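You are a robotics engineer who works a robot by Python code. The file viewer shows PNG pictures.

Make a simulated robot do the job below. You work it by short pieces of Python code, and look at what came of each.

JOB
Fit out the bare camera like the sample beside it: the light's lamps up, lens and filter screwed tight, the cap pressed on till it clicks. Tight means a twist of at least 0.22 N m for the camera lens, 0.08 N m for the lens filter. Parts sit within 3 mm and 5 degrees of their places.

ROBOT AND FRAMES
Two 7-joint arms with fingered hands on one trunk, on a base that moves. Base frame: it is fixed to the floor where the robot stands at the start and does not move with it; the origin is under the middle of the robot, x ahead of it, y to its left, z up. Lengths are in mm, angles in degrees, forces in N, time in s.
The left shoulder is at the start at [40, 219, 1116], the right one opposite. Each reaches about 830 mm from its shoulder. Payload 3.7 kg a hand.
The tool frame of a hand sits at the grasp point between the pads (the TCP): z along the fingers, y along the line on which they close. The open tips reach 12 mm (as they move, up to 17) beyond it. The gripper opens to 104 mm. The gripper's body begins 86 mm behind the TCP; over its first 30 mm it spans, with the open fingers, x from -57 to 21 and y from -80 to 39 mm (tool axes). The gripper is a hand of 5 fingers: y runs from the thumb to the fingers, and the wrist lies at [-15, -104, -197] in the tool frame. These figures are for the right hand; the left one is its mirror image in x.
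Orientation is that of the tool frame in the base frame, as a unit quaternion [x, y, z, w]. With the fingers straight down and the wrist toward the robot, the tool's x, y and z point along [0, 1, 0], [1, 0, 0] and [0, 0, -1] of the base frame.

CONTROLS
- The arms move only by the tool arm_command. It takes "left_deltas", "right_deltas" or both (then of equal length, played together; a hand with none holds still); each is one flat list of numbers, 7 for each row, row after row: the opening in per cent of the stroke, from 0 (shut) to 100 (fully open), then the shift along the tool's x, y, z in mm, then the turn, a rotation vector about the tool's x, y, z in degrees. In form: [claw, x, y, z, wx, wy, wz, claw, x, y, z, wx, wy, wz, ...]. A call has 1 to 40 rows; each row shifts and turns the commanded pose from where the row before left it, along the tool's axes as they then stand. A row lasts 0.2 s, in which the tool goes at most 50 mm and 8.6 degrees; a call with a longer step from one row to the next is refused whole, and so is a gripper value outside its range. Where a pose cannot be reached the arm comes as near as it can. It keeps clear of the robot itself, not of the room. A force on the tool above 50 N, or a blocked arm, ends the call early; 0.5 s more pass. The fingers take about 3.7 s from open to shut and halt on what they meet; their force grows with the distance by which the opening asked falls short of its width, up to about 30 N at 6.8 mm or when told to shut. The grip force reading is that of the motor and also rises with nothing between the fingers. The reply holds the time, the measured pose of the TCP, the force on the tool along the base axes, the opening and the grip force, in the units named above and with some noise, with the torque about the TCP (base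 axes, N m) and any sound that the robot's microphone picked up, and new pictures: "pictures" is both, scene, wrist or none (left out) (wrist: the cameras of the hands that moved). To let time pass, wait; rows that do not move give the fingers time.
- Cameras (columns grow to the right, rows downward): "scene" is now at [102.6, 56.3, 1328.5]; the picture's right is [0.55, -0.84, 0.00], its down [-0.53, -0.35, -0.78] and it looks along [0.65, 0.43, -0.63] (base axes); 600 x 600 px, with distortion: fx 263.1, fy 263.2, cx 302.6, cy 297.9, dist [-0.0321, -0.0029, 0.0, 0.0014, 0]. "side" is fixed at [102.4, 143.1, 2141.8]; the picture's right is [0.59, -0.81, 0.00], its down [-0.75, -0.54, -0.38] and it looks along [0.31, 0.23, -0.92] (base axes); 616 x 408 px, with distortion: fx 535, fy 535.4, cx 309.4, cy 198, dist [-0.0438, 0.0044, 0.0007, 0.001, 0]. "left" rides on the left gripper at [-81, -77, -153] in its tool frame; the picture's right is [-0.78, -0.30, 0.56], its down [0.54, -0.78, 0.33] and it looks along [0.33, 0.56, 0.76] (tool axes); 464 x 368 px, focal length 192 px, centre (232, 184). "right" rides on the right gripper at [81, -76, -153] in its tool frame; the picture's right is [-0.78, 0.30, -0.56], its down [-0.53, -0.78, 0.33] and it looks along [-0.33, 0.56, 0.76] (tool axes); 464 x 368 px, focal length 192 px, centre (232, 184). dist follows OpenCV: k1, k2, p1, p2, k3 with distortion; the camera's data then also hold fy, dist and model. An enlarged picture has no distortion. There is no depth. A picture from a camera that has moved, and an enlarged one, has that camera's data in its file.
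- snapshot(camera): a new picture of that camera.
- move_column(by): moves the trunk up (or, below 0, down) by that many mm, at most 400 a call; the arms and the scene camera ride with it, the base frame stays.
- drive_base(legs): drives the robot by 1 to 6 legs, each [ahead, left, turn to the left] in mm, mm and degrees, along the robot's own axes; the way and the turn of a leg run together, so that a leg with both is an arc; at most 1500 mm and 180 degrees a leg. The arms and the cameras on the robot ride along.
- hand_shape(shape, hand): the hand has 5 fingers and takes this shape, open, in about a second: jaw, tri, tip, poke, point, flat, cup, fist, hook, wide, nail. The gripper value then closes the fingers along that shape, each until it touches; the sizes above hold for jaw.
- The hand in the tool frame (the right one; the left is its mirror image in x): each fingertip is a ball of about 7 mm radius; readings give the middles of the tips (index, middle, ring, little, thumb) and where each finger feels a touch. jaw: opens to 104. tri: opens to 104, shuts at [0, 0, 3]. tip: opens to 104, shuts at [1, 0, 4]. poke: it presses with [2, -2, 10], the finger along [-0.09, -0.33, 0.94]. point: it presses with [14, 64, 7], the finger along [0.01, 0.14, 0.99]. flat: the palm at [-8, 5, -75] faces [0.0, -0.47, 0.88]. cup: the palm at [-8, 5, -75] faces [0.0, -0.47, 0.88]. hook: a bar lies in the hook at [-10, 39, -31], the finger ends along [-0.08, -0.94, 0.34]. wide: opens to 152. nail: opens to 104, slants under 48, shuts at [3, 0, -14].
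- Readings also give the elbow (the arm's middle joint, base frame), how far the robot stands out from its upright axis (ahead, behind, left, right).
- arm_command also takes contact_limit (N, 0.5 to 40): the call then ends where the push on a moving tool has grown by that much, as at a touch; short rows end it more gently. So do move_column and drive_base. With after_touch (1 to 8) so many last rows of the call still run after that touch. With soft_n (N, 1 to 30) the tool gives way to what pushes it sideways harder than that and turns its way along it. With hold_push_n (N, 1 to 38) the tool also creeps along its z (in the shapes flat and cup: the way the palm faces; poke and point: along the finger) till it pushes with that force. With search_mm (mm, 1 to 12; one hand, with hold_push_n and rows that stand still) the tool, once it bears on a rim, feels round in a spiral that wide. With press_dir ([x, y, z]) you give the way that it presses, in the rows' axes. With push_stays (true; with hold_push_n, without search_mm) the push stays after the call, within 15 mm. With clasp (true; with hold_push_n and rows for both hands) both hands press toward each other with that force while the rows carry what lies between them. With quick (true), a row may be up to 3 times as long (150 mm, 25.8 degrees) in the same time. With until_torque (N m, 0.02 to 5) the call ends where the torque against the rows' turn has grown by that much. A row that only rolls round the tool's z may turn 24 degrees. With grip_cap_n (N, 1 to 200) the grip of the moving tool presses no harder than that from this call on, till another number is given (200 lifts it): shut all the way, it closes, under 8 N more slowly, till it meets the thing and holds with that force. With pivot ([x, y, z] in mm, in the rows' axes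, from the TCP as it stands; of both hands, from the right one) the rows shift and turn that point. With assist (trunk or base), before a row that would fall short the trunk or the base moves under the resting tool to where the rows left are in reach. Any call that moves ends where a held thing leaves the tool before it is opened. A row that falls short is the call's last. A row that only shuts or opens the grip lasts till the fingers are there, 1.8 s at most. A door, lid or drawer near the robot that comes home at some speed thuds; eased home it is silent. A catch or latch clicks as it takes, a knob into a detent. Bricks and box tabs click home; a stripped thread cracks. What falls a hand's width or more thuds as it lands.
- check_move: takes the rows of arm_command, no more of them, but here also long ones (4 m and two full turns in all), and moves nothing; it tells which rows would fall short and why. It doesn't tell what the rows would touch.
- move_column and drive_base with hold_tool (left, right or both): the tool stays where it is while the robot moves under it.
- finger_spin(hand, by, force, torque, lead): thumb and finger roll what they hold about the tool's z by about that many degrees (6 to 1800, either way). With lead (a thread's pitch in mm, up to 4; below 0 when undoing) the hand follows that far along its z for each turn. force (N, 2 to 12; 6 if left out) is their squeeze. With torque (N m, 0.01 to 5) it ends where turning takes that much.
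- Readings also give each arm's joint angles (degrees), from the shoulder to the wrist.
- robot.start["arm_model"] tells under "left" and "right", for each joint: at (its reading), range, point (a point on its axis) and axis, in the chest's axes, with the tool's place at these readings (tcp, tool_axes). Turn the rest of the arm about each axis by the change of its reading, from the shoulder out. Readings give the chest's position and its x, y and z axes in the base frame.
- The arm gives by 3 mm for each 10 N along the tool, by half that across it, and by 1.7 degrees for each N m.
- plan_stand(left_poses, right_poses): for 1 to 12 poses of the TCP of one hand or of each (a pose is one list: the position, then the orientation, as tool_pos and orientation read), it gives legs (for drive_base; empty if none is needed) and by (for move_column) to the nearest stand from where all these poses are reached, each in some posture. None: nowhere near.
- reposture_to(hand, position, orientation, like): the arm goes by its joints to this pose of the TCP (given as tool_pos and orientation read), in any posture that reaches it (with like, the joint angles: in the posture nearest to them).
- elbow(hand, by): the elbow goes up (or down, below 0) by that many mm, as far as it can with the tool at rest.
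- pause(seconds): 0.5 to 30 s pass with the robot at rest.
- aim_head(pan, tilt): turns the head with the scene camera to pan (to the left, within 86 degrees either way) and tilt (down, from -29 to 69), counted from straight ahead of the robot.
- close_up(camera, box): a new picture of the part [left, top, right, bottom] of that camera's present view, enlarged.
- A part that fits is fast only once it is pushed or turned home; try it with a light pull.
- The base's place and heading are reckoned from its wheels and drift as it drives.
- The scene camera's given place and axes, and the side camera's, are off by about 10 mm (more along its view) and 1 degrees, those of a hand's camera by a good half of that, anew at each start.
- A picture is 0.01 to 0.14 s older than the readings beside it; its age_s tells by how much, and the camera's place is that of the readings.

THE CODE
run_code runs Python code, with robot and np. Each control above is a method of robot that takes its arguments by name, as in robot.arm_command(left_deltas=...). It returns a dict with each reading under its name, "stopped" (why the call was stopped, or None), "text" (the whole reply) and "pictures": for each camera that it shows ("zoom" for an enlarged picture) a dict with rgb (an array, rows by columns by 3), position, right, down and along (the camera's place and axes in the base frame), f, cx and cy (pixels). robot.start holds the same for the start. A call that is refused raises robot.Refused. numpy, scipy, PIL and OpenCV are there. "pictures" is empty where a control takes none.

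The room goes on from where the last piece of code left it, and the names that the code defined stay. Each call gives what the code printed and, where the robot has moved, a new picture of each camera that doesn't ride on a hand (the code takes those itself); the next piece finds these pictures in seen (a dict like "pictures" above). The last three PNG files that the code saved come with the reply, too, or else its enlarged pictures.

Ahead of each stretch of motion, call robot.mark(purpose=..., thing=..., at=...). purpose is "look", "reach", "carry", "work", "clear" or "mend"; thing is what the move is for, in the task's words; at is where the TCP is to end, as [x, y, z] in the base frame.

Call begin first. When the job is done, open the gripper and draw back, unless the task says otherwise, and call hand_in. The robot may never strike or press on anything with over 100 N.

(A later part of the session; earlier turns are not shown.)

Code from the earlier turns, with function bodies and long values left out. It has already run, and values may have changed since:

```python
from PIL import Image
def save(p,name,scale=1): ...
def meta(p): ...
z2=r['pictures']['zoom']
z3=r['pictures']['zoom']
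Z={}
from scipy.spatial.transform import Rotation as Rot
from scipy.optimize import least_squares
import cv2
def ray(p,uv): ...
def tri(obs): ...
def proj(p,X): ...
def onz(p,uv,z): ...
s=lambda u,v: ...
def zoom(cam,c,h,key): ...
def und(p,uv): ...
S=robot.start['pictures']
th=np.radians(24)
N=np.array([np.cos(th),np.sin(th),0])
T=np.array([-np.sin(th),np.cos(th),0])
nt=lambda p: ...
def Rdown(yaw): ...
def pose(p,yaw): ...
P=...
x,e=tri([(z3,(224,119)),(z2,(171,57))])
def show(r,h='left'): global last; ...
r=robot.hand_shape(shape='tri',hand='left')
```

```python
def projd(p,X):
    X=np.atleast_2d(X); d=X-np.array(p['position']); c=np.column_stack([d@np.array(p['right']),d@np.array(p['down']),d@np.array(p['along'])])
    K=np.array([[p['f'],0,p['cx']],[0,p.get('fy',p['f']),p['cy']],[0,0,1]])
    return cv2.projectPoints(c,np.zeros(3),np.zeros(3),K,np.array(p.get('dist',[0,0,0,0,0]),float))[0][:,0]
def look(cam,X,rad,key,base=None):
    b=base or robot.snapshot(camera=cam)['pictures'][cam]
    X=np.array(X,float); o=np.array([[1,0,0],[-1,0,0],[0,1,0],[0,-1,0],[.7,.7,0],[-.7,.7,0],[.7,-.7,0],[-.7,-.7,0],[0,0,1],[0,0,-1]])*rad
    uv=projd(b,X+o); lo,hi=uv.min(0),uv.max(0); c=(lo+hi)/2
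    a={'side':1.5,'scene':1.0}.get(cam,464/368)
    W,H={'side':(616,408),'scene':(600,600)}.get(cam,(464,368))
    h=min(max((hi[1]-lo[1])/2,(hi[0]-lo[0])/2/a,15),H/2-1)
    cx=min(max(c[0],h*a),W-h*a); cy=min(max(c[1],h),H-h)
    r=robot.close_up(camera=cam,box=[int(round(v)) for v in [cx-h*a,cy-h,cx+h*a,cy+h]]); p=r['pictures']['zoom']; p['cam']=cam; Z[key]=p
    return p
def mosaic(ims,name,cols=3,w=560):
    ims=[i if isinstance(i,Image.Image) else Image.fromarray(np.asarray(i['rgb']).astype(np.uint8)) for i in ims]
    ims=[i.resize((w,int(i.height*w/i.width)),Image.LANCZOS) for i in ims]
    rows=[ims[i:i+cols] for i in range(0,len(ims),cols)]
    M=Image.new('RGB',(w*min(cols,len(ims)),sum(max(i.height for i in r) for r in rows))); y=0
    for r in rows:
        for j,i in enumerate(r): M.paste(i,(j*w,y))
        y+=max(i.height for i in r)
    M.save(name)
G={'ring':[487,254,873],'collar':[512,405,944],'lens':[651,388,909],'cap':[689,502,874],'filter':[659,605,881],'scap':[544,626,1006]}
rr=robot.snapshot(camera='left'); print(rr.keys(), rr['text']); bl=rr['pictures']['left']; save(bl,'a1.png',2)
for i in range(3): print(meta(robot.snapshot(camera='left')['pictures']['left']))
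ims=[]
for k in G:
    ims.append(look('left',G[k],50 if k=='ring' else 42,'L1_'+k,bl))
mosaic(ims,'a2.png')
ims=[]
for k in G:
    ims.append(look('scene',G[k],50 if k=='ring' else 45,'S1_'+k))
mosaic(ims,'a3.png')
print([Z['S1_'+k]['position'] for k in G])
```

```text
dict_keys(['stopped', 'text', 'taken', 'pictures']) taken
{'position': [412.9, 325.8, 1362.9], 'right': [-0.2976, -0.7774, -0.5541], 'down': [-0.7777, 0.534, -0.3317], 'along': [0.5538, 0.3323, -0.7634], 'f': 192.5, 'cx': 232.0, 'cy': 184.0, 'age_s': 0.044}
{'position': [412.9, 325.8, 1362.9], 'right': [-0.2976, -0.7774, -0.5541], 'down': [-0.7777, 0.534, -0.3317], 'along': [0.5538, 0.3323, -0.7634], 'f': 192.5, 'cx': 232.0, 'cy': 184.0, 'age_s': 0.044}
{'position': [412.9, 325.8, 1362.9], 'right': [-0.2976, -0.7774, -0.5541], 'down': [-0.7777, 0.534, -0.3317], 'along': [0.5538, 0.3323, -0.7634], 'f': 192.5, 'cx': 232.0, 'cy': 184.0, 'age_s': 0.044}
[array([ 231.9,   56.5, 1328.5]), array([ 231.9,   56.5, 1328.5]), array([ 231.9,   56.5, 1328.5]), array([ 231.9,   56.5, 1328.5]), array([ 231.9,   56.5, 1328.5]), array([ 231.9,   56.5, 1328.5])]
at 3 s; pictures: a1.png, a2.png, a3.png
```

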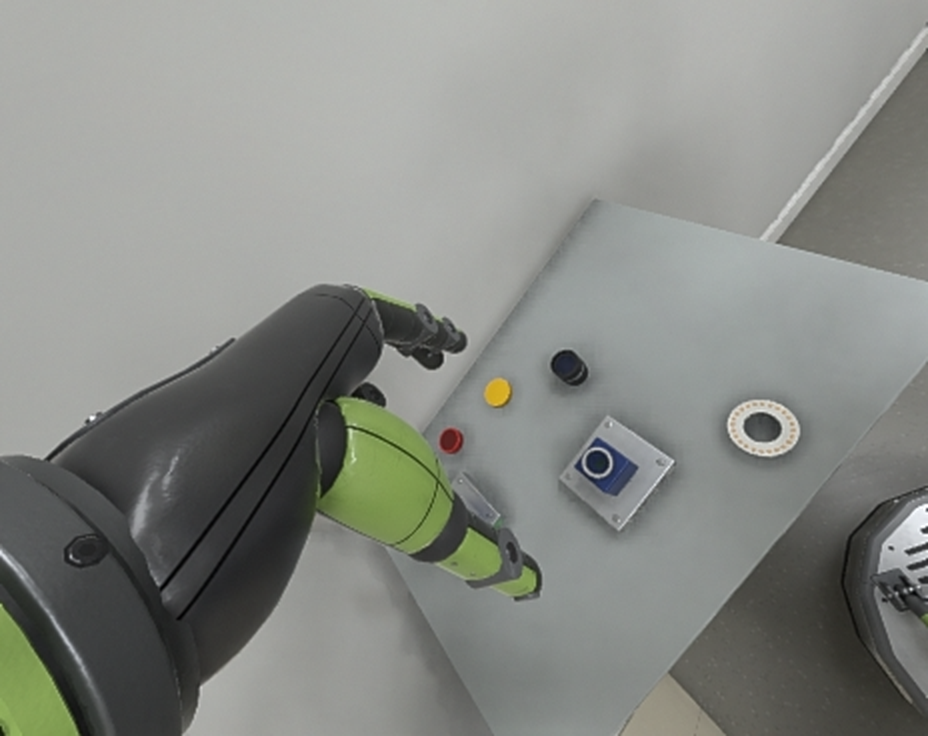

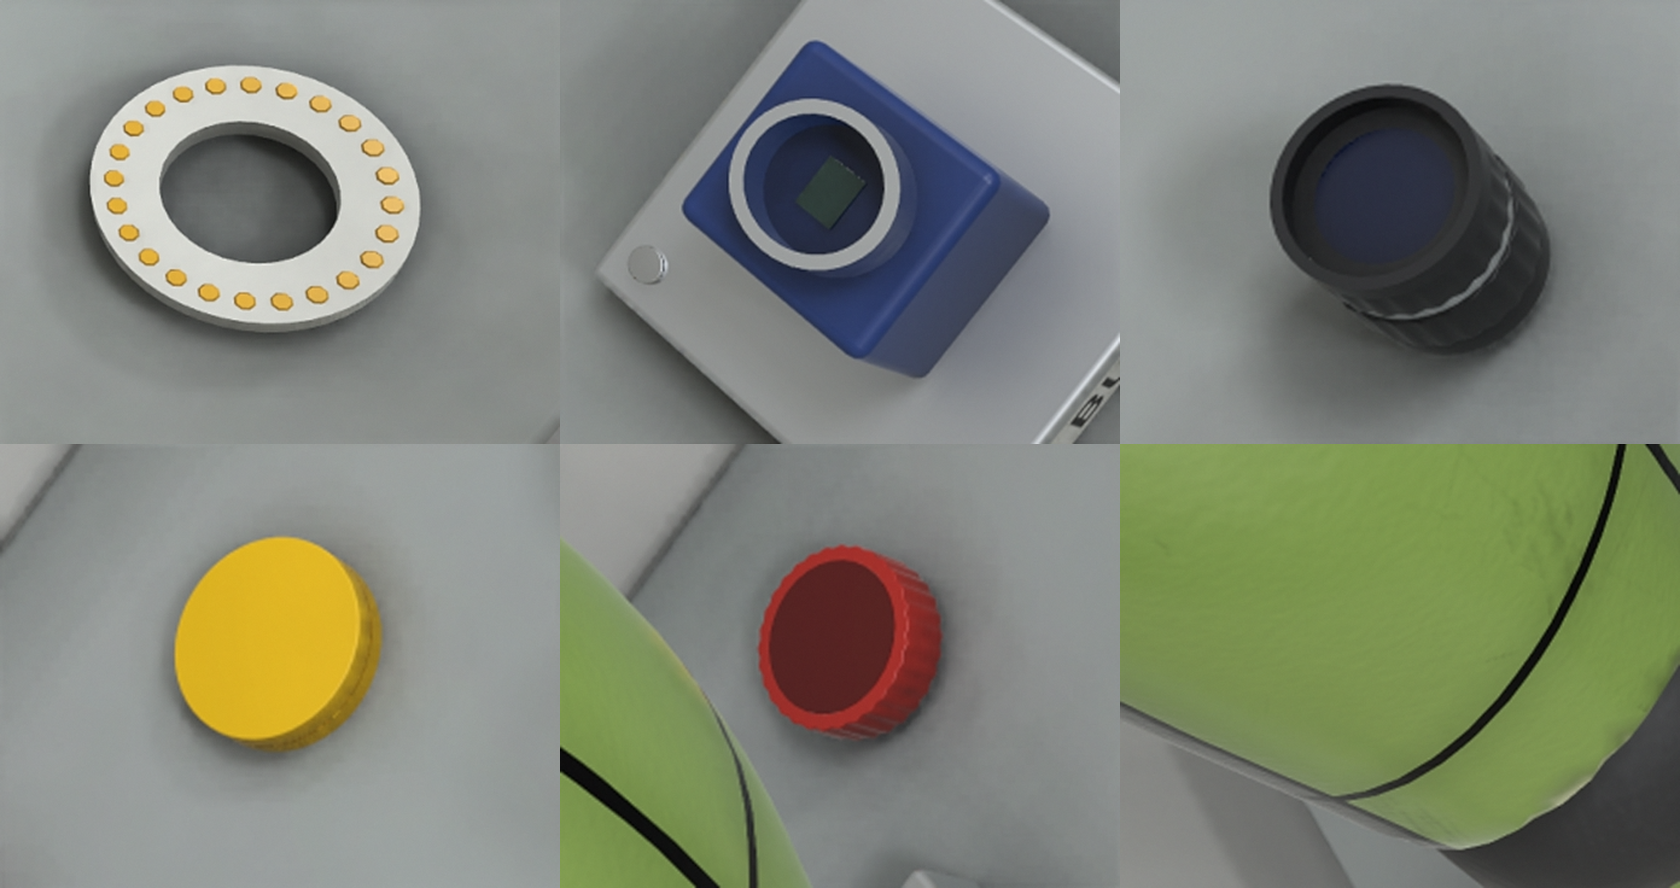

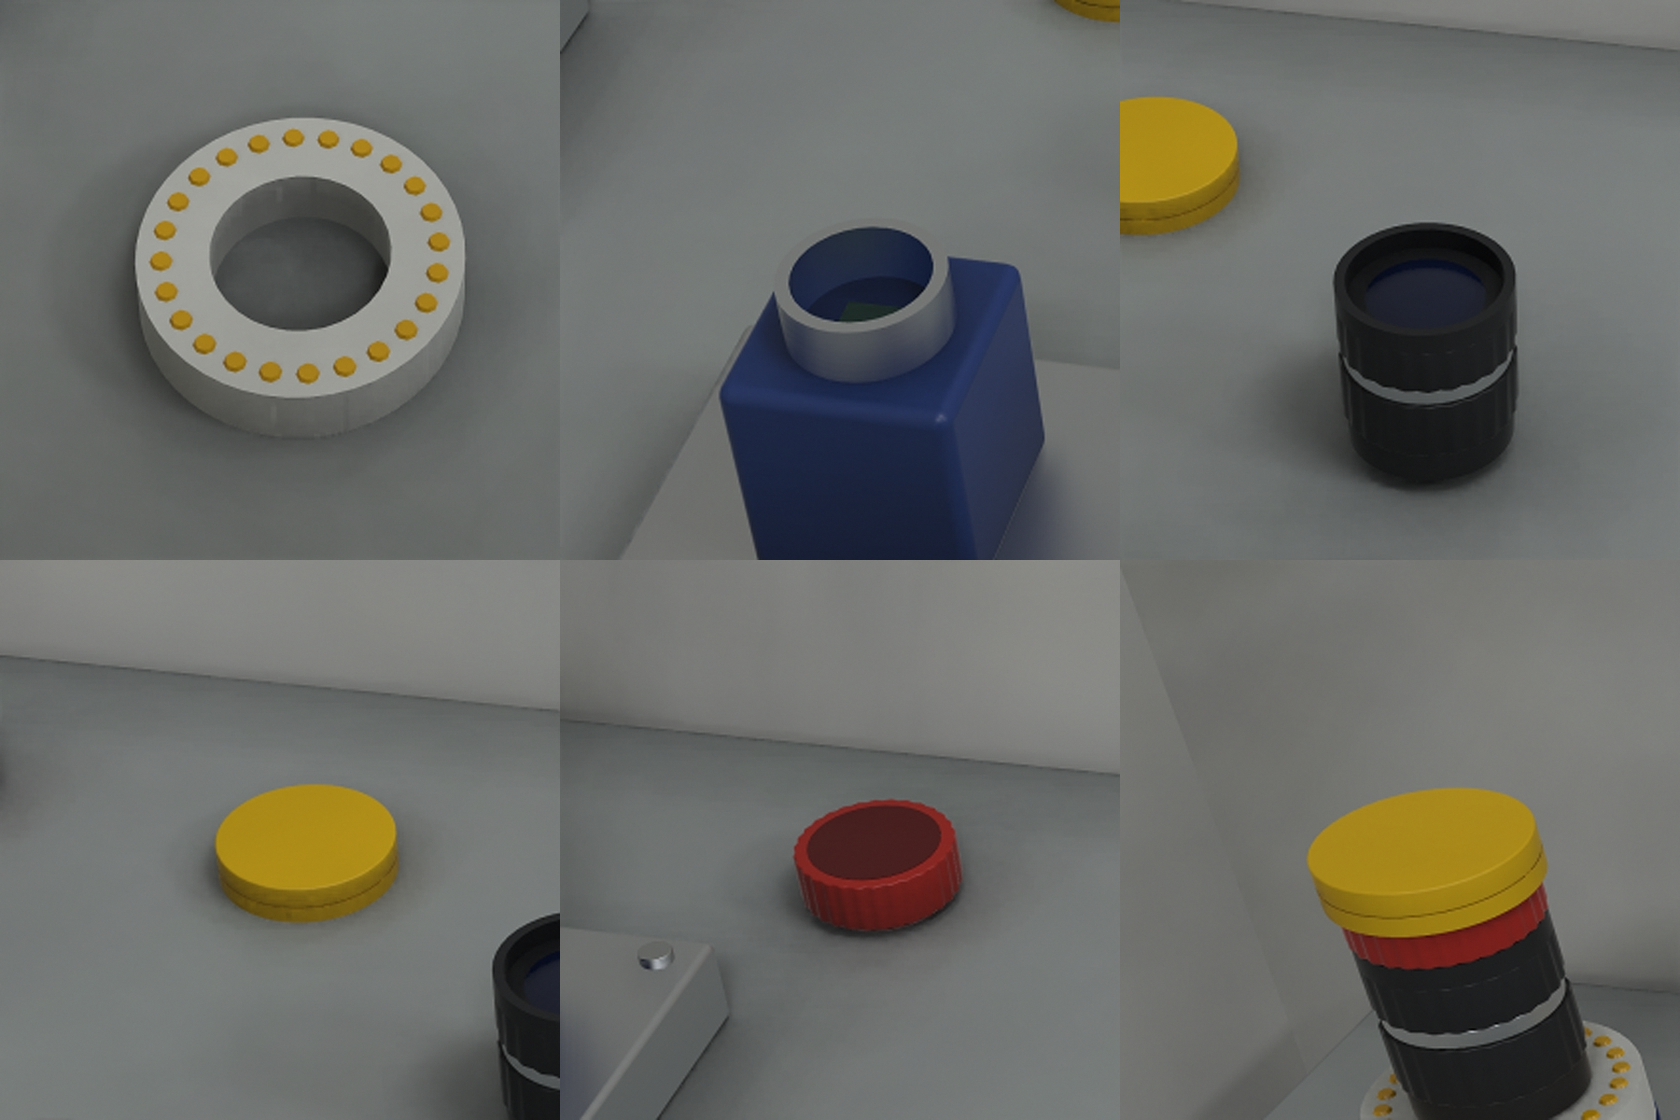

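```python
from scipy import ndimage as ndi
from PIL import ImageDraw
def circ(C,r,n=90,a0=0,a1=360):
    a=np.radians(np.linspace(a0,a1,n,endpoint=False)); return np.array(C,float)+r*np.column_stack([np.cos(a),np.sin(a),0*a])
def samp(im,uv):
    return np.stack([ndi.map_coordinates(im[...,c],[uv[...,1]-0.5,uv[...,0]-0.5],order=1,mode='nearest') for c in range(3)],-1)
def edges(p,C,r,w,n=120,thr=2.0):
    im=ndi.gaussian_filter(np.asarray(p['rgb'],float),(1,1,0))
    uv=proj(p,circ(C,r,n)); t=np.roll(uv,-1,0)-np.roll(uv,1,0); nn=np.column_stack([t[:,1],-t[:,0]]); nn/=np.linalg.norm(nn,axis=1)[:,None]
    ss=np.arange(-w,w+.01,.25); q=uv[:,None]+nn[:,None]*ss[None,:,None]
    g=np.linalg.norm(samp(im,q+nn[:,None]*.5)-samp(im,q-nn[:,None]*.5),axis=-1)
    j=g.argmax(1); e=q[np.arange(n),j]; H,W=im.shape[:2]
    ok=(j>0)&(j<len(ss)-1)&(g.max(1)>thr)&(e[:,0]>2)&(e[:,1]>2)&(e[:,0]<W-2)&(e[:,1]<H-2)
    return e[ok]
def backz(p,uv,z):
    d=np.array(p['along'])+np.outer((uv[:,0]-p['cx'])/p['f'],p['right'])+np.outer((uv[:,1]-p['cy'])/p['f'],p['down'])
    o=np.array(p['position']); return o+d*((z-o[2])/d[:,2])[:,None]
def fitc(p,C,rs,srch=10,ds=0.04):
    """concentric level circles of radii rs near C -> centre, radii, edge px"""
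    im=ndi.gaussian_filter(np.asarray(p['rgb'],float),(1.5,1.5,0)); gy=np.gradient(im,axis=0); gx=np.gradient(im,axis=1); H,W=im.shape[:2]
    C=np.array(C,float); best=(-1,)
    g=np.arange(-srch,srch+.01,.4); D=np.array([[a,b,0] for a in g for b in g])
    for sc in np.linspace(1-ds,1+ds,7):
        tot=0
        for r in rs:
            X=circ(C,r*sc,48); u0=proj(p,X); t=np.roll(u0,-1,0)-np.roll(u0,1,0); nn=np.column_stack([t[:,1],-t[:,0]]); nn/=np.linalg.norm(nn,axis=1)[:,None]
            uv=proj(p,X[None]+D[:,None]); iu=np.clip(uv[...,0].astype(int),0,W-1); iv=np.clip(uv[...,1].astype(int),0,H-1)
            m=np.linalg.norm(gx[iv,iu]*nn[None,:,0,None]+gy[iv,iu]*nn[None,:,1,None],axis=-1)
            tot=tot+np.sqrt(np.minimum(m,25)).sum(1)
        i=tot.argmax()
        if tot[i]>best[0]: best=(tot[i],C+D[i],sc)
    C=best[1]; rs=np.array(rs)*best[2]
    for w in (4,2.5):
        E=[edges(p,C,r,w) for r in rs]; B=[backz(p,e,C[2]) for e in E]
        f=lambda x:np.concatenate([np.linalg.norm(b[:,:2]-x[:2],axis=1)-x[2+i] for i,b in enumerate(B)])
        o=least_squares(f,np.r_[C[:2],rs],loss='cauchy',f_scale=.1); C=np.r_[o.x[:2],C[2]]; rs=o.x[2:]
    E=[e[np.abs(np.linalg.norm(b[:,:2]-C[:2],axis=1)-r)<.35] for e,b,r in zip(E,B,rs)]
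    return C,rs,E
def draw(p,curves=(),pts=(),sc=2):
    im=Image.fromarray(np.asarray(p['rgb']).astype(np.uint8)); im=im.resize((im.width*sc,im.height*sc),Image.LANCZOS); d=ImageDraw.Draw(im)
    for X in curves:
        for u in proj(p,X)*sc: d.ellipse([u[0]-1.2,u[1]-1.2,u[0]+1.2,u[1]+1.2],fill=(0,255,255))
    for E in pts:
        for u in np.array(E)*sc: d.ellipse([u[0]-1.5,u[1]-1.5,u[0]+1.5,u[1]+1.5],fill=(255,0,255))
    return im
RS={'ring':[29.5,16.2],'collar':[15.7,12.7],'lens':[19.5],'cap':[22],'filter':[16.5],'scap':[22]}
OBS={}
def addobs(key,obj,C=None,srch=12):
    C,rs,E=fitc(Z[key],G[obj] if C is None else C,RS[obj],srch); OBS[(key,obj)]=E
    print(key,obj,C.round(1),rs.round(2),[len(e) for e in E]); return draw(Z[key],pts=E)
ims=[addobs('L1_'+k,k) for k in ['ring','collar','lens','cap','filter']]; mosaic(ims,'a1.png')
ims=[addobs('S1_'+k,k,srch=16) for k in G]; mosaic(ims,'a2.png')
for k in ['sd_cam','sd_ring','sd_parts']: Z[k]['cam']='side'
ims=[addobs(a,b) for a,b in [('sd_cam','collar'),('sd_ring','ring'),('sd_parts','lens'),('sd_parts','cap'),('sd_parts','filter'),('r0','ring')]]; mosaic(ims,'a3.png')
```

```text
L1_ring ring [493.1 252.1 873. ] [29.05 15.98] [120, 120]
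L1_collar collar [518.2 404.2 944. ] [15.5  12.76] [120, 120]
L1_lens lens [657.  387.5 909. ] [19.34] [113]
L1_cap cap [694.8 501.6 874. ] [21.72] [120]
L1_filter filter [664.8 603.4 881. ] [16.32] [120]
S1_ring ring [490.3 252.5 873. ] [29.05 16.02] [119, 120]
S1_collar collar [516.5 404.2 944. ] [15.54 12.83] [105, 120]
S1_lens lens [655.4 385.5 909. ] [19.47] [110]
S1_cap cap [694.7 499.5 874. ] [21.89] [118]
S1_filter filter [665.4 601.9 881. ] [16.54] [120]
S1_scap scap [ 549.8  626.  1006. ] [22.12] [111]
sd_cam collar [509.4 408.5 944. ] [15.48 12.72] [119, 120]
sd_ring ring [485.3 256.6 873. ] [28.94 15.95] [119, 120]
sd_parts lens [648.  392.2 909. ] [19.37] [109]
sd_parts cap [685.2 506.6 874. ] [21.78] [120]
sd_parts filter [654.5 608.7 881. ] [16.35] [120]
r0 ring [494.  266.7 873. ] [29.57 16.2 ] [120, 120]
at 3 s; pictures: a1.png, a2.png, a3.png
```

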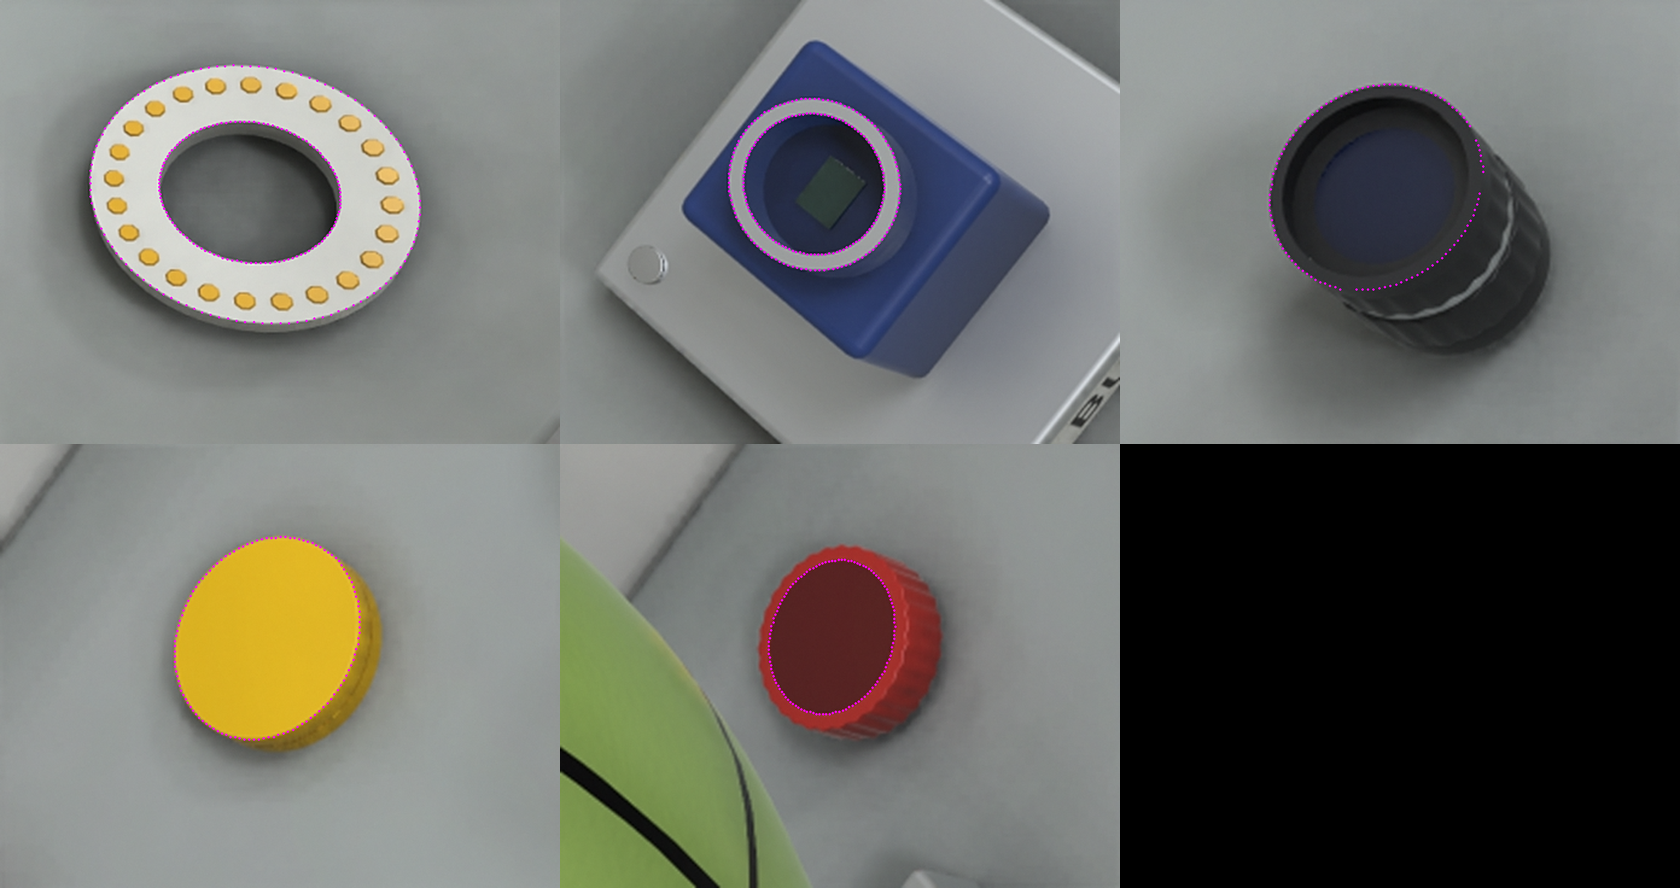

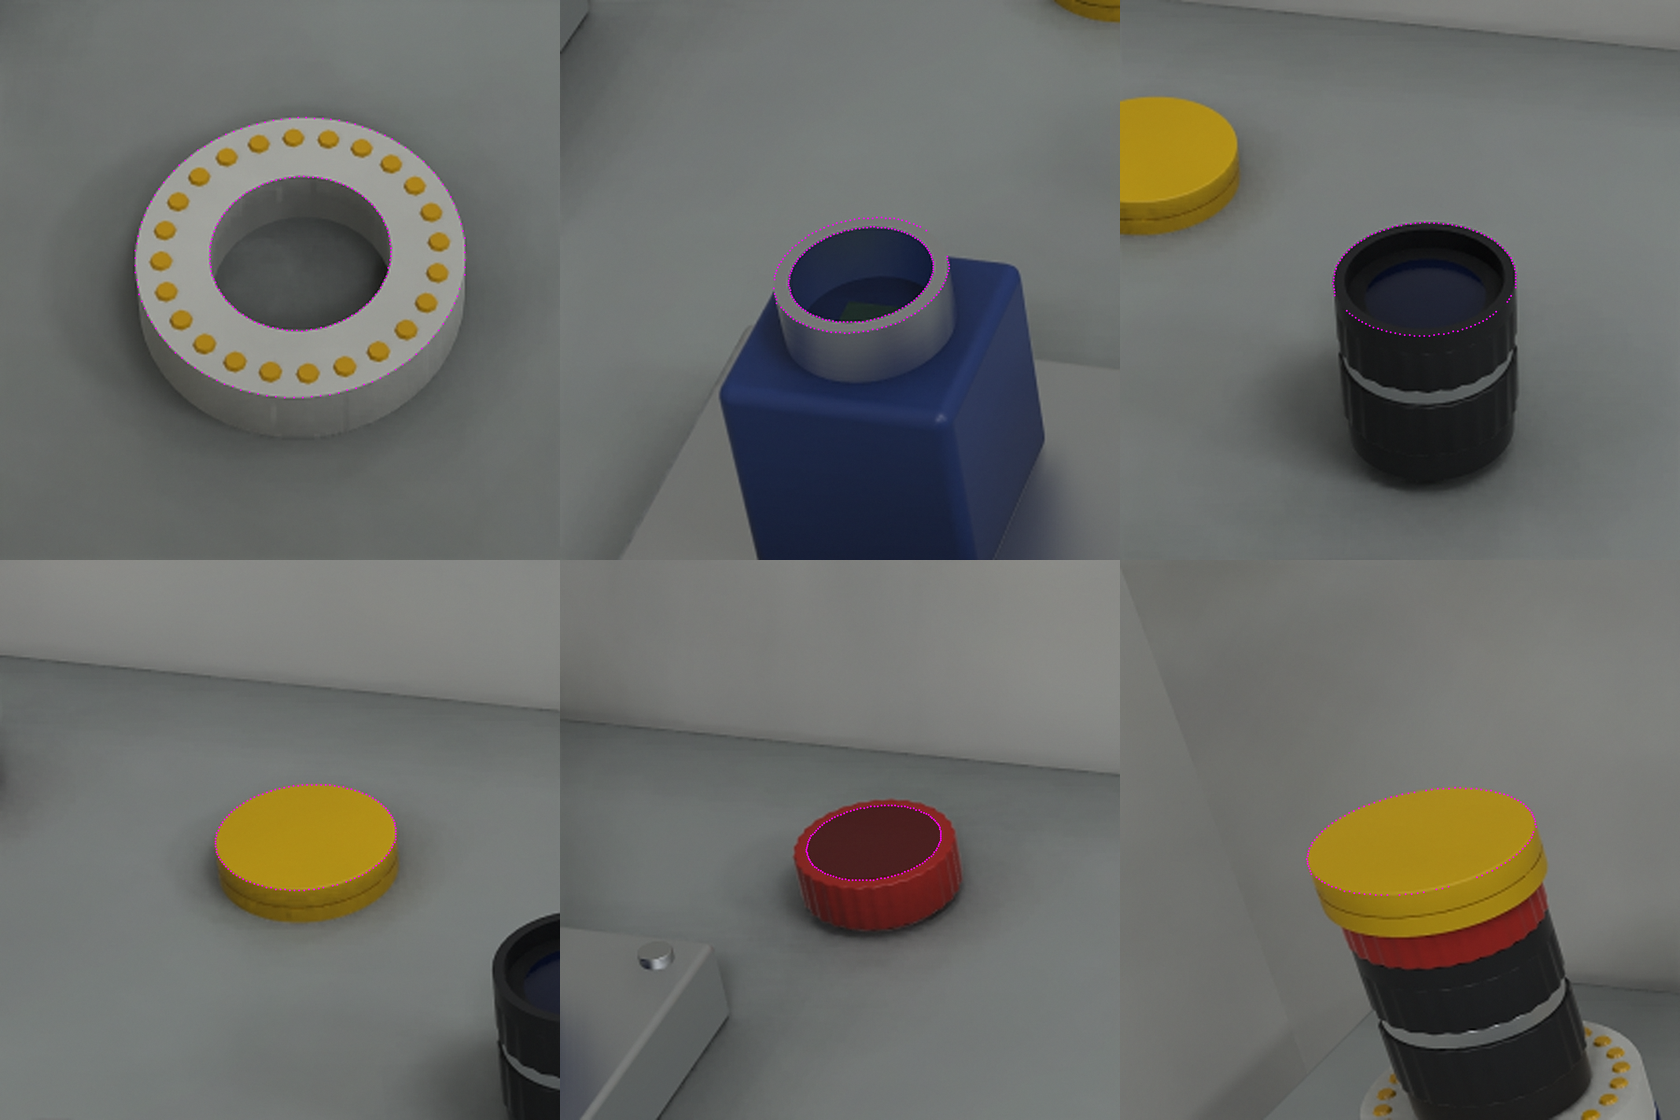

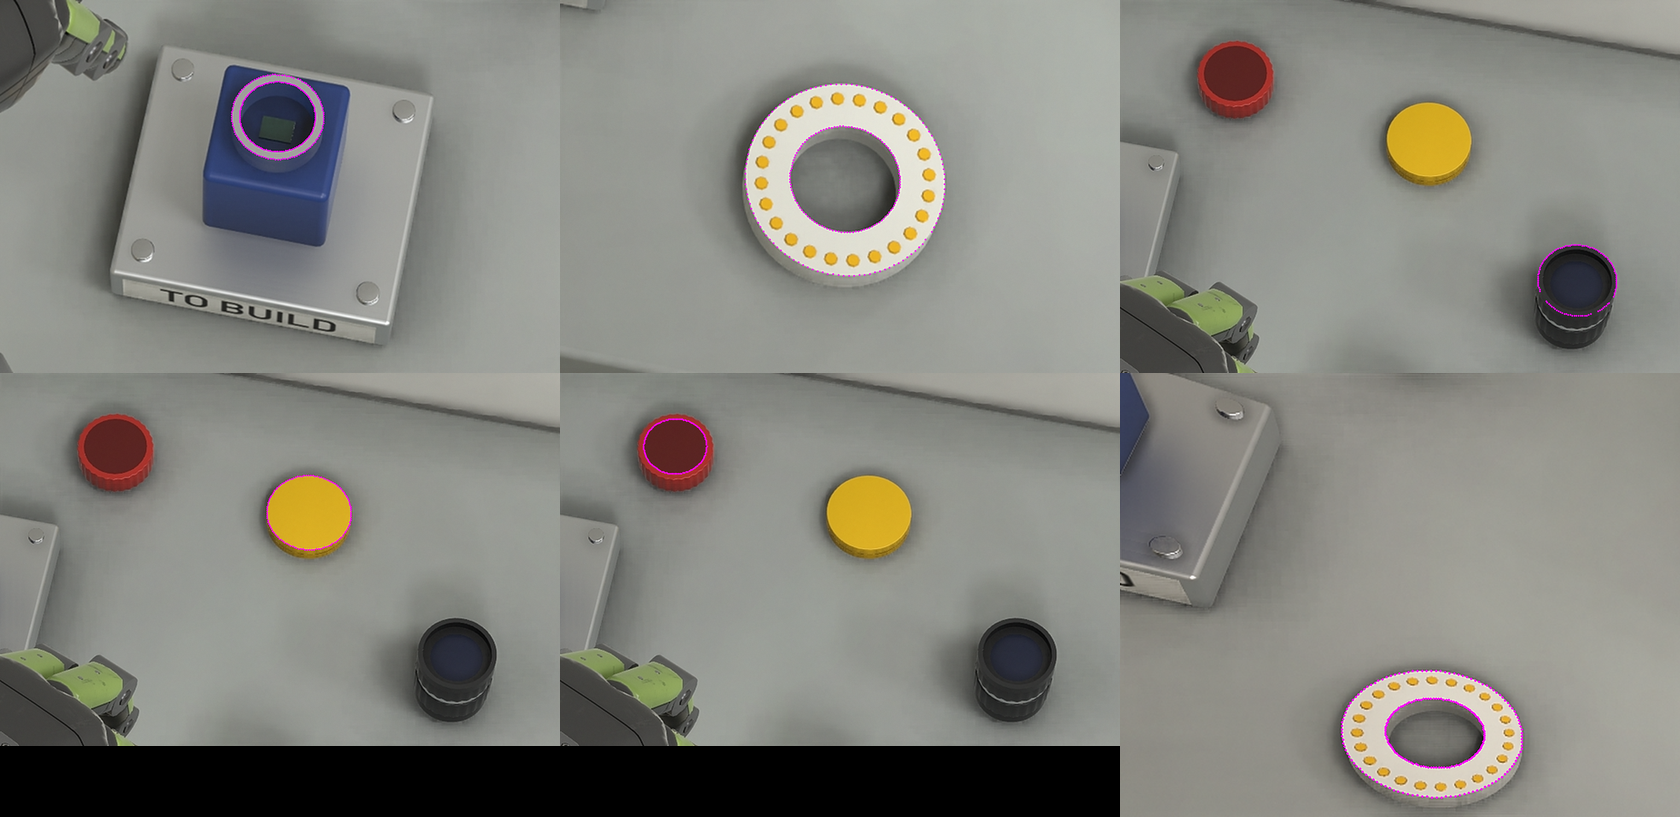

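```python
from scipy.spatial.transform import Slerp
def meas(r=None):
    r=r or last; return np.array(r['left_tool_pos'],float),Rot.from_quat(r['left_orientation']).as_matrix()
def mkrows(P0,R0,poses):
    rows=[]
    for g,P,R in poses:
        rows+=[float(g)]+list(map(float,R0.T@(P-P0)))+list(map(float,np.degrees(Rot.from_matrix(R0.T@R).as_rotvec()))); P0,R0=P,R
    return rows
def path(P0,R0,way,R1,g0,g1,step=38,astep=6.5,n=None,rot_end=1.0):
    """smooth Bezier through control points 'way' (last = goal), eased"""
    cp=np.array([P0]+[np.array(w,float) for w in way]); u=np.linspace(0,1,400)
    from math import comb
    k=len(cp)-1; B=sum(comb(k,i)*((1-u)**(k-i)*u**i)[:,None]*cp[i] for i in range(k+1))
    L=np.r_[0,np.cumsum(np.linalg.norm(np.diff(B,axis=0),axis=1))]+u*1e-9
    ang=np.degrees(np.linalg.norm(Rot.from_matrix(R0.T@R1).as_rotvec()))
    n=n or int(max(2,np.ceil(1.3*max(L[-1]/step,ang/astep/rot_end))))
    t=np.arange(1,n+1)/n; s=0.5*t+0.5*(0.5-0.5*np.cos(np.pi*t))
    sl=Slerp([0,1],Rot.from_matrix([R0,R1]))
    return [(g0+(g1-g0)*min(1,si*1.4),np.array([np.interp(si*L[-1],L,B[:,j]) for j in range(3)]),sl(min(1,si/rot_end)).as_matrix()) for si in s]
CMD={'P':np.array([489.8,406.6,1209.7]),'R':meas()[1],'g':100}
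def go(way,yaw,g=None,check=False,step=38,n=None,rot_end=1.0,**kw):
    g=CMD['g'] if g is None else g
    R1=Rdown(yaw) if np.isscalar(yaw) else yaw
    ps=path(CMD['P'],CMD['R'],way,R1,CMD['g'],g,step=step,n=n,rot_end=rot_end); rows=mkrows(CMD['P'],CMD['R'],ps)
    if check: print(len(ps),robot.check_move(left_deltas=rows)['text']); return
    r=robot.arm_command(left_deltas=rows,**kw); show(r)
    if r['stopped']: CMD['P'],CMD['R']=meas(r)
    else: CMD['P'],CMD['R']=ps[-1][1],ps[-1][2]
    CMD['g']=g
    P,R=meas(r); print('  err',(P-ps[-1][1]).round(1),np.degrees(Rot.from_matrix(R@R1.T).as_rotvec()).round(2))
    return r
go([[492,252,1080],[492,252,925]],15,78,check=True)
robot.mark(purpose='reach',thing='ring light',at=[492,252,873])
r=go([[492,252,1080],[492,252,925]],15,78)
bl=robot.snapshot(camera='left')['pictures']['left']; save(bl,'a1.png',2); print(meta(bl))
```

```text
12 left hand would fall short: row 10, 11 (row 10: joint 4 at its end (1 is at the shoulder); short by 19.0 mm and 1.0 degrees; the last pose is in reach with the trunk moved by -100.0 mm; with assist the robot looks for a place from which the rows are in reach)
left fingertips at the last pose, as now bent (base frame): [[548.0, 257.0, 923.0], [545.0, 275.0, 922.0], [476.0, 273.0, 977.0], [472.0, 283.0, 981.0], [433.0, 236.0, 924.0]]
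t 6.0 stopped None
  tool_pos [490.4, 257.4, 981.8]
  orientation [0.626, 0.78, 0.0, -0.003]
  contact_force [0.1, -0.3, 0.0]
  torque [-0.03, 0.02, 0.02]
  grip_width 82.1
  grasp_force 0.0
  fingertips [[-9.4, 47.9, 3.8], [8.9, 47.8, 4.9], [24.5, -7.0, -54.3], [37.4, -8.2, -63.1], [0.2, -48.9, 3.0]]
  joint angles [-13.1, 128.5, 20.1, 144.0, 74.0, -57.5, 93.2]
  elbow [232.3, 462.7, 1310.5]
  * left hand out of reach, approached as far as the arm can row 10 (row 10: joint 4 at its end (1 is at the shoulder); short by 19.0 mm and 1.0 degrees)
  * left joints allow a turn about the tool's z of [250.0, -90.0]
  elbow nt [ 400.  328. 1310.] base [128.7, 0.1, -0.2] chest [130.6, 2.1, 1114.9]
  err [-1.6  5.4 56.8] [ 0.21  0.27 -2.5 ]
{'position': [436.0, 161.4, 1136.2], 'right': [-0.1243, -0.8209, -0.5574], 'down': [-0.8756, 0.355, -0.3274], 'along': [0.4667, 0.4473, -0.7629], 'f': 192.5, 'cx': 232.0, 'cy': 184.0, 'age_s': 0.021}
at 6 s; pictures: scene, side, a1.png
```

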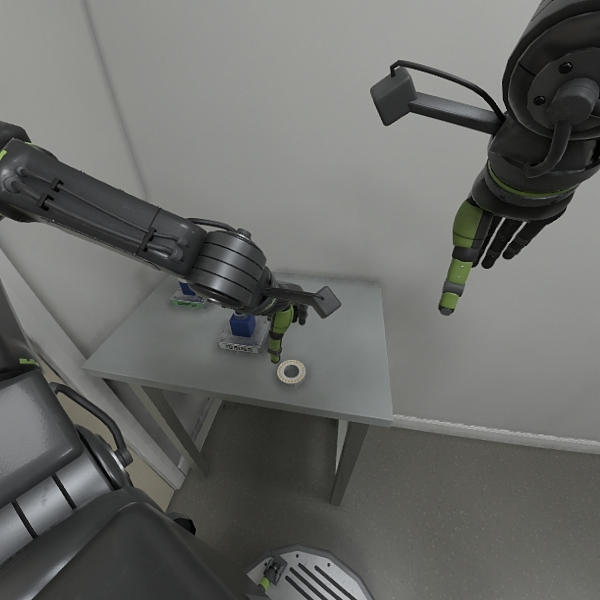

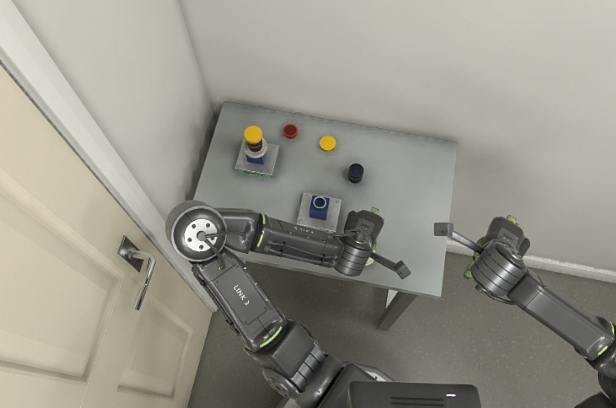

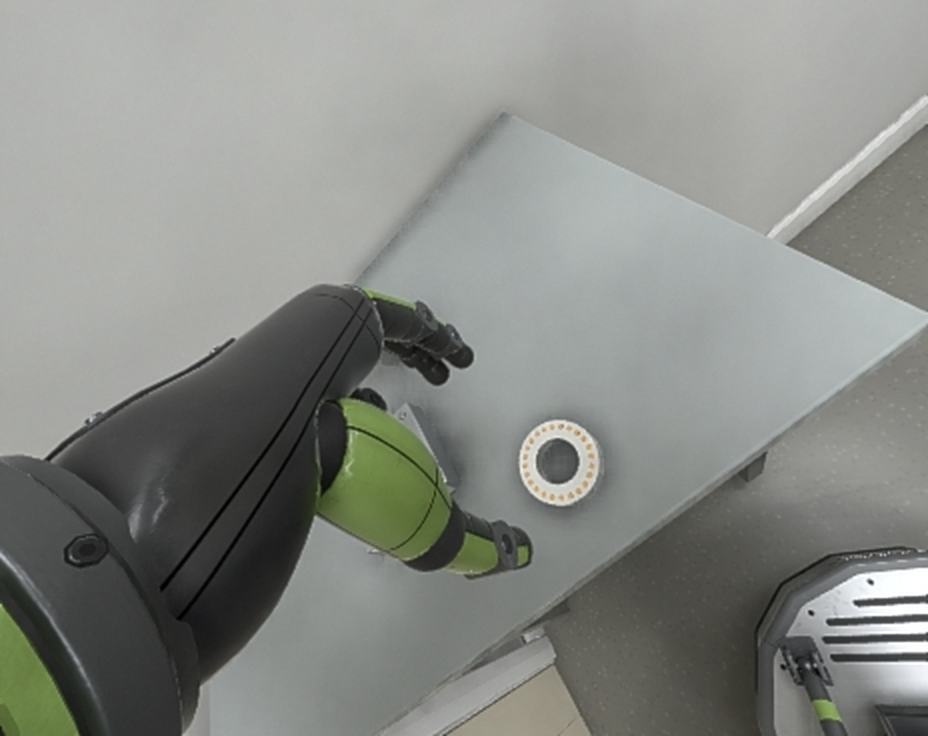

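```python
CMD['P'],CMD['R']=meas()
def go(way,yaw,g=None,check=False,step=38,n=None,rot_end=1.0,**kw):
    g=CMD['g'] if g is None else g
    R1=Rdown(yaw) if np.isscalar(yaw) else yaw
    ps=path(CMD['P'],CMD['R'],way,R1,CMD['g'],g,step=step,n=n,rot_end=rot_end)
    return run(ps,check,**kw)
def run(ps,check=False,**kw):
    rows=mkrows(CMD['P'],CMD['R'],ps)
    c=robot.check_move(left_deltas=rows)
    if check: print(len(ps),c['text']); return c
    if 'short' in c['text']: raise RuntimeError(c['text'])
    r=robot.arm_command(left_deltas=rows,**kw); show(r)
    if r['stopped']: CMD['P'],CMD['R']=meas(r)
    else: CMD['P'],CMD['R']=ps[-1][1],ps[-1][2]
    CMD['g']=ps[-1][0]
    P,R=meas(r); print('  err',(P-ps[-1][1]).round(1),np.degrees(Rot.from_matrix(R@ps[-1][2].T).as_rotvec()).round(2))
    return r
print(robot.check_move(left_deltas=[78,0,0,0,0,0,0]))
P,R=meas(); print((P+np.array(last['left_fingertips'])@R.T).round(1))
go([[492,252,873]],-30,78,check=True)
look('left',[492,252,873],38,'L2_ring',bl); ims=[addobs('L2_ring','ring',[492,252,873])]
look('scene',[492,252,873],45,'S2_ring'); ims+=[addobs('S2_ring','ring',[492,252,873])]
mosaic(ims,'a1.png')
CAL={c:np.zeros(6) for c in ['left','scene','side','right']}
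def corr(p,c=None,j=None):
    c=CAL[p['cam']] if c is None else c
    A=np.column_stack([p['right'],p['down'],p['along']]); q=dict(p)
    q['position']=np.array(p['position'])+A@c[:3]; A=A@Rot.from_rotvec(np.radians(c[3:])).as_matrix()
    if j is not None: q['position']=q['position']+j[:3]; A=Rot.from_rotvec(np.radians(j[3:])).as_matrix()@A
    q['right'],q['down'],q['along']=A.T; return q
def bundle(extra=None):
    objs=sorted({o for _,o in OBS}); cams=list(CAL); shot=lambda k:(Z[k]['cam'],tuple(np.round(Z[k]['position'],1))); shots=sorted({shot(k) for k,_ in OBS})
    x0=[];ix={}
    def add(k,v): ix[k]=slice(len(x0),len(x0)+len(v)); x0.extend(v)
    for c in cams: add(c,list(CAL[c]))
    for s_ in shots: add(s_,[0]*6)
    for o in objs: add(o,list(G[o])+list(RS[o]))
    def f(x):
        out=[]
        for (k,o),E in OBS.items():
            q=corr(Z[k],x[ix[Z[k]['cam']]],x[ix[shot(k)]]); v=x[ix[o]]
            for e,r in zip(E,v[3:]):
                e=e[::3]; out.append((np.linalg.norm(backz(q,e,v[2])[:,:2]-v[:2],axis=1)-r)/0.25)
        for c in cams: out.append(x[ix[c]]/(np.array([4,4,4,.45,.45,.45]) if c in('left','right') else np.array([7,7,10,.7,.7,.7])))
        for s_ in shots: out.append(x[ix[s_]]/np.array([.4,.4,.4,.06,.06,.06]))
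        if extra: out.append(extra({k:x[v] for k,v in ix.items()}))
        return np.concatenate(out)
    o_=least_squares(f,np.array(x0,float)); sd=np.sqrt(np.diag(np.linalg.inv(o_.jac.T@o_.jac))); x=o_.x
    for c in cams: CAL[c]=x[ix[c]]; print(c,CAL[c].round(2),sd[ix[c]].round(2))
    for o in objs: G[o]=x[ix[o]][:3]; RS[o]=x[ix[o]][3:]; print(o,x[ix[o]].round(2),sd[ix[o]][:3].round(2))
    print('cost',o_.cost,'jit',[np.abs(x[ix[s_]][:3]).max().round(2) for s_ in shots])
bundle()
```

```text
{'stopped': None, 'text': 'every row is in reach\nleft fingertips at the last pose, as now bent (base frame): [[540.0, 258.0, 979.0], [536.0, 276.0, 979.0], [479.0, 280.0, 1038.0], [476.0, 291.0, 1045.0], [443.0, 246.0, 981.0]]', 'every row is in reach': '', 'left fingertips at the last pose, as now bent (base frame)': [[540.0, 258.0, 979.0], [536.0, 276.0, 979.0], [479.0, 280.0, 1038.0], [476.0, 291.0, 1045.0], [443.0, 246.0, 981.0]], 'pictures': {}}
[[ 539.2  258.6  977.8]
 [ 535.1  276.5  976.8]
 [ 478.5  279.6 1036.2]
 [ 474.6  291.9 1045.1]
 [ 442.6  247.   979. ]]
9 every row is in reach
left fingertips at the last pose, as now bent (base frame): [[530.0, 219.0, 871.0], [539.0, 235.0, 870.0], [499.0, 276.0, 929.0], [504.0, 287.0, 936.0], [450.0, 275.0, 871.0]]
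L2_ring ring [496.7 251.8 873. ] [29.06 16.  ] [119, 120]
S2_ring ring [490.4 252.5 873. ] [29.04 16.02] [119, 120]
left [-4.82  3.4   0.    0.18 -0.21 -0.28] [2.44 2.33 2.47 0.16 0.11 0.19]
scene [ 0.91 -8.94  4.11 -0.26 -0.4  -0.59] [2.79 2.67 2.58 0.09 0.19 0.16]
side [-0.92  0.59 -2.26  0.42  0.26  0.04] [3.38 2.9  3.57 0.11 0.13 0.22]
right [ 1.66  1.76  5.36 -0.11  0.4  -0.  ] [2.68 2.75 2.67 0.34 0.28 0.38]
cap [699.02 509.11 872.48  21.96] [2.53 2.24 3.  ]
collar [519.63 409.69 945.74  15.52  12.79] [2.3  2.23 2.87]
filter [668.71 612.18 878.63  16.56] [2.74 2.34 3.01]
lens [660.11 393.59 909.2   19.49] [2.29 2.16 2.92]
ring [495.31 257.33 875.37  29.05  15.99] [2.23 2.25 2.94]
scap [2.39890e+02 6.07600e+01 1.33277e+03 1.00000e-02] [14.41 26.27 14.7 ]
cost 49.9306493197897 jit [np.float64(0.1), np.float64(0.13), np.float64(0.04), np.float64(0.05), np.float64(0.03), np.float64(0.0)]
at 6 s; pictures: scene, side, a1.png
```

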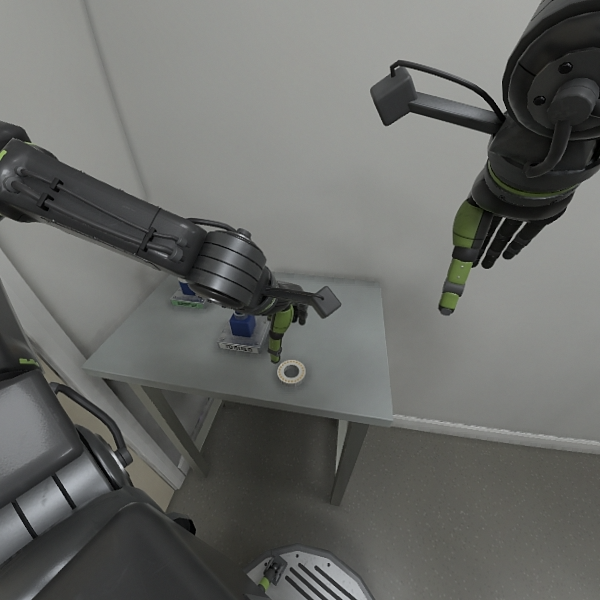

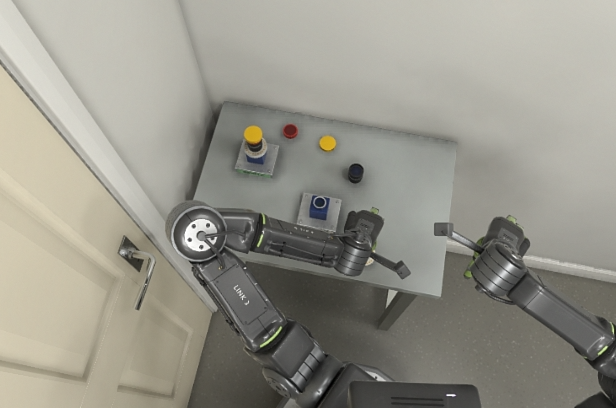

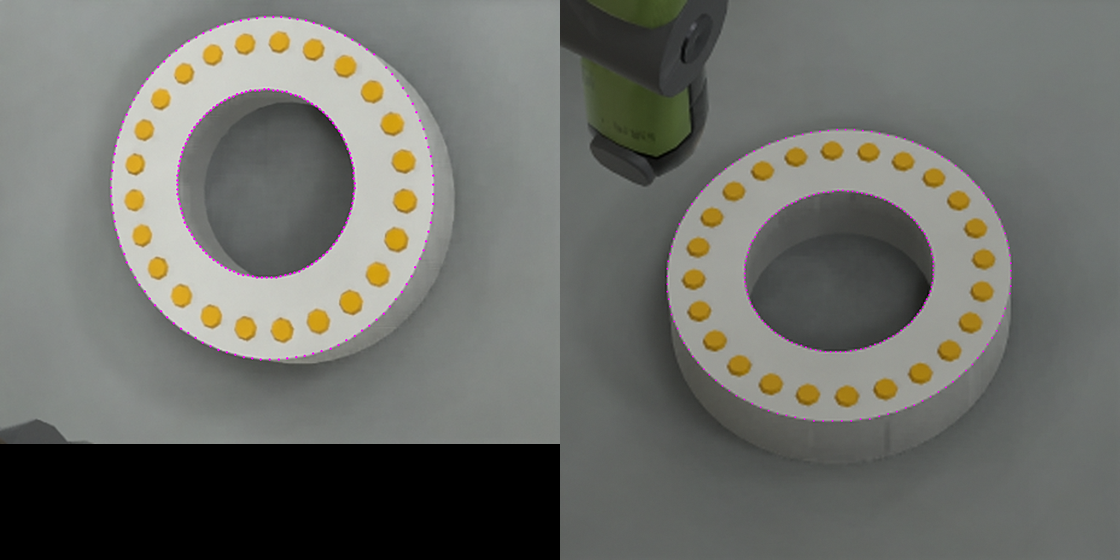

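```python
G['scap']=np.array([552,632,1007.]); RS['scap']=[22]
look('side',[542,628,990],50,'D2_scap'); ims=[addobs('D2_scap','scap',[541,630,1006])]
bundle()
P,R=meas(); tips=P+np.array(last['left_fingertips'])@R.T
def ball(p,c,r=7):
    d=c-np.array(p['position']); d/=np.linalg.norm(d); u=np.cross(d,[0,0,1]); u/=np.linalg.norm(u); v=np.cross(d,u); a=np.linspace(0,2*np.pi,40)
    return c+r*(np.outer(np.cos(a),u)+np.outer(np.sin(a),v))
for cam,c,key in [('left',tips[:2].mean(0),'L2_f'),('left',tips[4],'L2_t'),('scene',tips[:2].mean(0),'S2_f'),('scene',tips[4],'S2_t')]:
    q=corr(look(cam,c,30,key)); ims.append(draw(q,[ball(q,t) for t in tips[[0,1,4]]]))
mosaic(ims,'a1.png')
def zscan(key,C,r,zs,side='near',half=45):
    q=corr(Z[key]); im=ndi.gaussian_filter(np.asarray(q['rgb'],float),(.7,.7,0)); d=np.array(q['position'])-C; a=np.degrees(np.arctan2(d[1],d[0]))+(0 if side=='near' else 180)
    v=np.array([samp(im,proj(q,circ(C+[0,0,z],r,30,a-half,a+half))).mean(0) for z in zs]); g=np.linalg.norm(np.gradient(v,axis=0),axis=1)
    from scipy.signal import find_peaks
    pk,_=find_peaks(g,height=g.max()*.12); return [(round(float(zs[i]),1),round(float(g[i]),1)) for i in pk]
zs=np.arange(-20,2,.1)
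print('ring',zscan('S1_ring',G['ring'],29,zs),zscan('L2_ring',G['ring'],16,zs,'far'))
print('collar',zscan('S1_collar',G['collar'],15.5,zs),zscan('L1_collar',G['collar'],12.8,zs,'far'))
print('cap',zscan('S1_cap',G['cap'],22.2,zs))
print('filter',zscan('S1_filter',G['filter'],20,zs))
print('lens',zscan('S1_lens',G['lens'],19.5,np.arange(-50,2,.1)),zscan('S1_lens',G['lens'],17,zs,'far'))
look('scene',G['scap']-[0,0,40],60,'tmp'); z3['cam']='scene'; Z['z3']=z3
for r_ in (22.2,20,19.5): print('sample',r_,zscan('z3',G['scap'],r_,np.arange(-70,2,.1),half=30))
print('sample ring',zscan('z3',G['scap'],29,np.arange(-85,-50,.1),half=30))
```

```text
D2_scap scap [ 539.1  629.8 1006. ] [21.82] [118]
left [-4.74  3.76 -0.16  0.18 -0.18 -0.32] [2.43 2.31 2.46 0.15 0.11 0.19]
scene [ 0.62 -8.9   3.78 -0.28 -0.39 -0.65] [2.79 2.65 2.57 0.08 0.19 0.16]
side [-1.3   0.41 -2.37  0.39  0.27  0.02] [3.3  2.82 3.57 0.11 0.12 0.22]
right [ 1.72  2.1   5.26 -0.12  0.4  -0.01] [2.67 2.74 2.67 0.34 0.28 0.38]
cap [698.56 508.97 872.19  21.96] [2.5  2.21 2.98]
collar [519.19 409.53 945.55  15.51  12.79] [2.28 2.22 2.87]
filter [668.23 612.08 878.21  16.56] [2.71 2.31 2.98]
lens [659.67 393.45 909.05  19.49] [2.26 2.14 2.92]
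ring [494.92 257.1  875.3   29.05  15.99] [2.21 2.23 2.93]
scap [ 549.87  632.36 1006.     21.97] [2.68 2.36 2.84]
cost 54.00847852847421 jit [np.float64(0.1), np.float64(0.13), np.float64(0.04), np.float64(0.05), np.float64(0.03), np.float64(0.0)]
ring [(-12.1, 2.6), (-0.1, 11.7)] [(-12.1, 2.1), (0.0, 11.5)]
collar [(-12.2, 4.5), (0.0, 8.3)] [(-12.6, 1.2), (-0.5, 9.2)]
cap [(-11.8, 0.9), (-11.5, 0.9), (-9.6, 6.5), (-5.5, 3.0), (-4.6, 2.6), (0.2, 7.1)]
filter [(-19.7, 0.6), (-19.5, 0.6), (-17.9, 0.9), (-15.4, 3.4), (-14.3, 2.7), (-12.8, 3.4), (-0.2, 4.4), (0.6, 1.5)]
lens [(-44.3, 2.9), (-20.4, 2.4), (-19.7, 2.4), (-18.8, 13.0), (-15.5, 12.7), (0.0, 2.4)] [(-10.9, 2.4), (0.0, 5.6)]
sample 22.2 [(-65.3, 2.6), (-63.3, 4.4), (-61.4, 3.9), (-60.3, 2.8), (-59.0, 12.1), (-36.9, 11.2), (-33.3, 13.5), (-17.5, 7.3), (-9.8, 14.2), (-5.7, 4.0), (-4.9, 3.5), (-0.2, 4.0), (0.6, 1.7)]
sample 20 [(-66.6, 2.6), (-64.6, 4.4), (-64.2, 4.1), (-62.7, 3.8), (-60.2, 12.4), (-38.1, 11.6), (-34.4, 13.7), (-18.7, 7.5), (-11.0, 14.5), (-6.8, 3.9), (-6.0, 3.5), (-1.3, 4.0), (-0.4, 1.8)]
sample 19.5 [(-66.8, 2.6), (-64.9, 4.5), (-64.5, 4.1), (-63.0, 3.9), (-60.5, 12.5), (-38.3, 11.8), (-34.7, 13.7), (-19.0, 7.5), (-11.2, 14.6), (-7.0, 3.9), (-6.2, 3.6), (-1.5, 4.0), (-0.7, 1.8)]
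sample ring [(-73.6, 21.1), (-59.5, 4.7), (-57.5, 4.3), (-55.0, 9.4)]
at 6 s; pictures: a1.png
```

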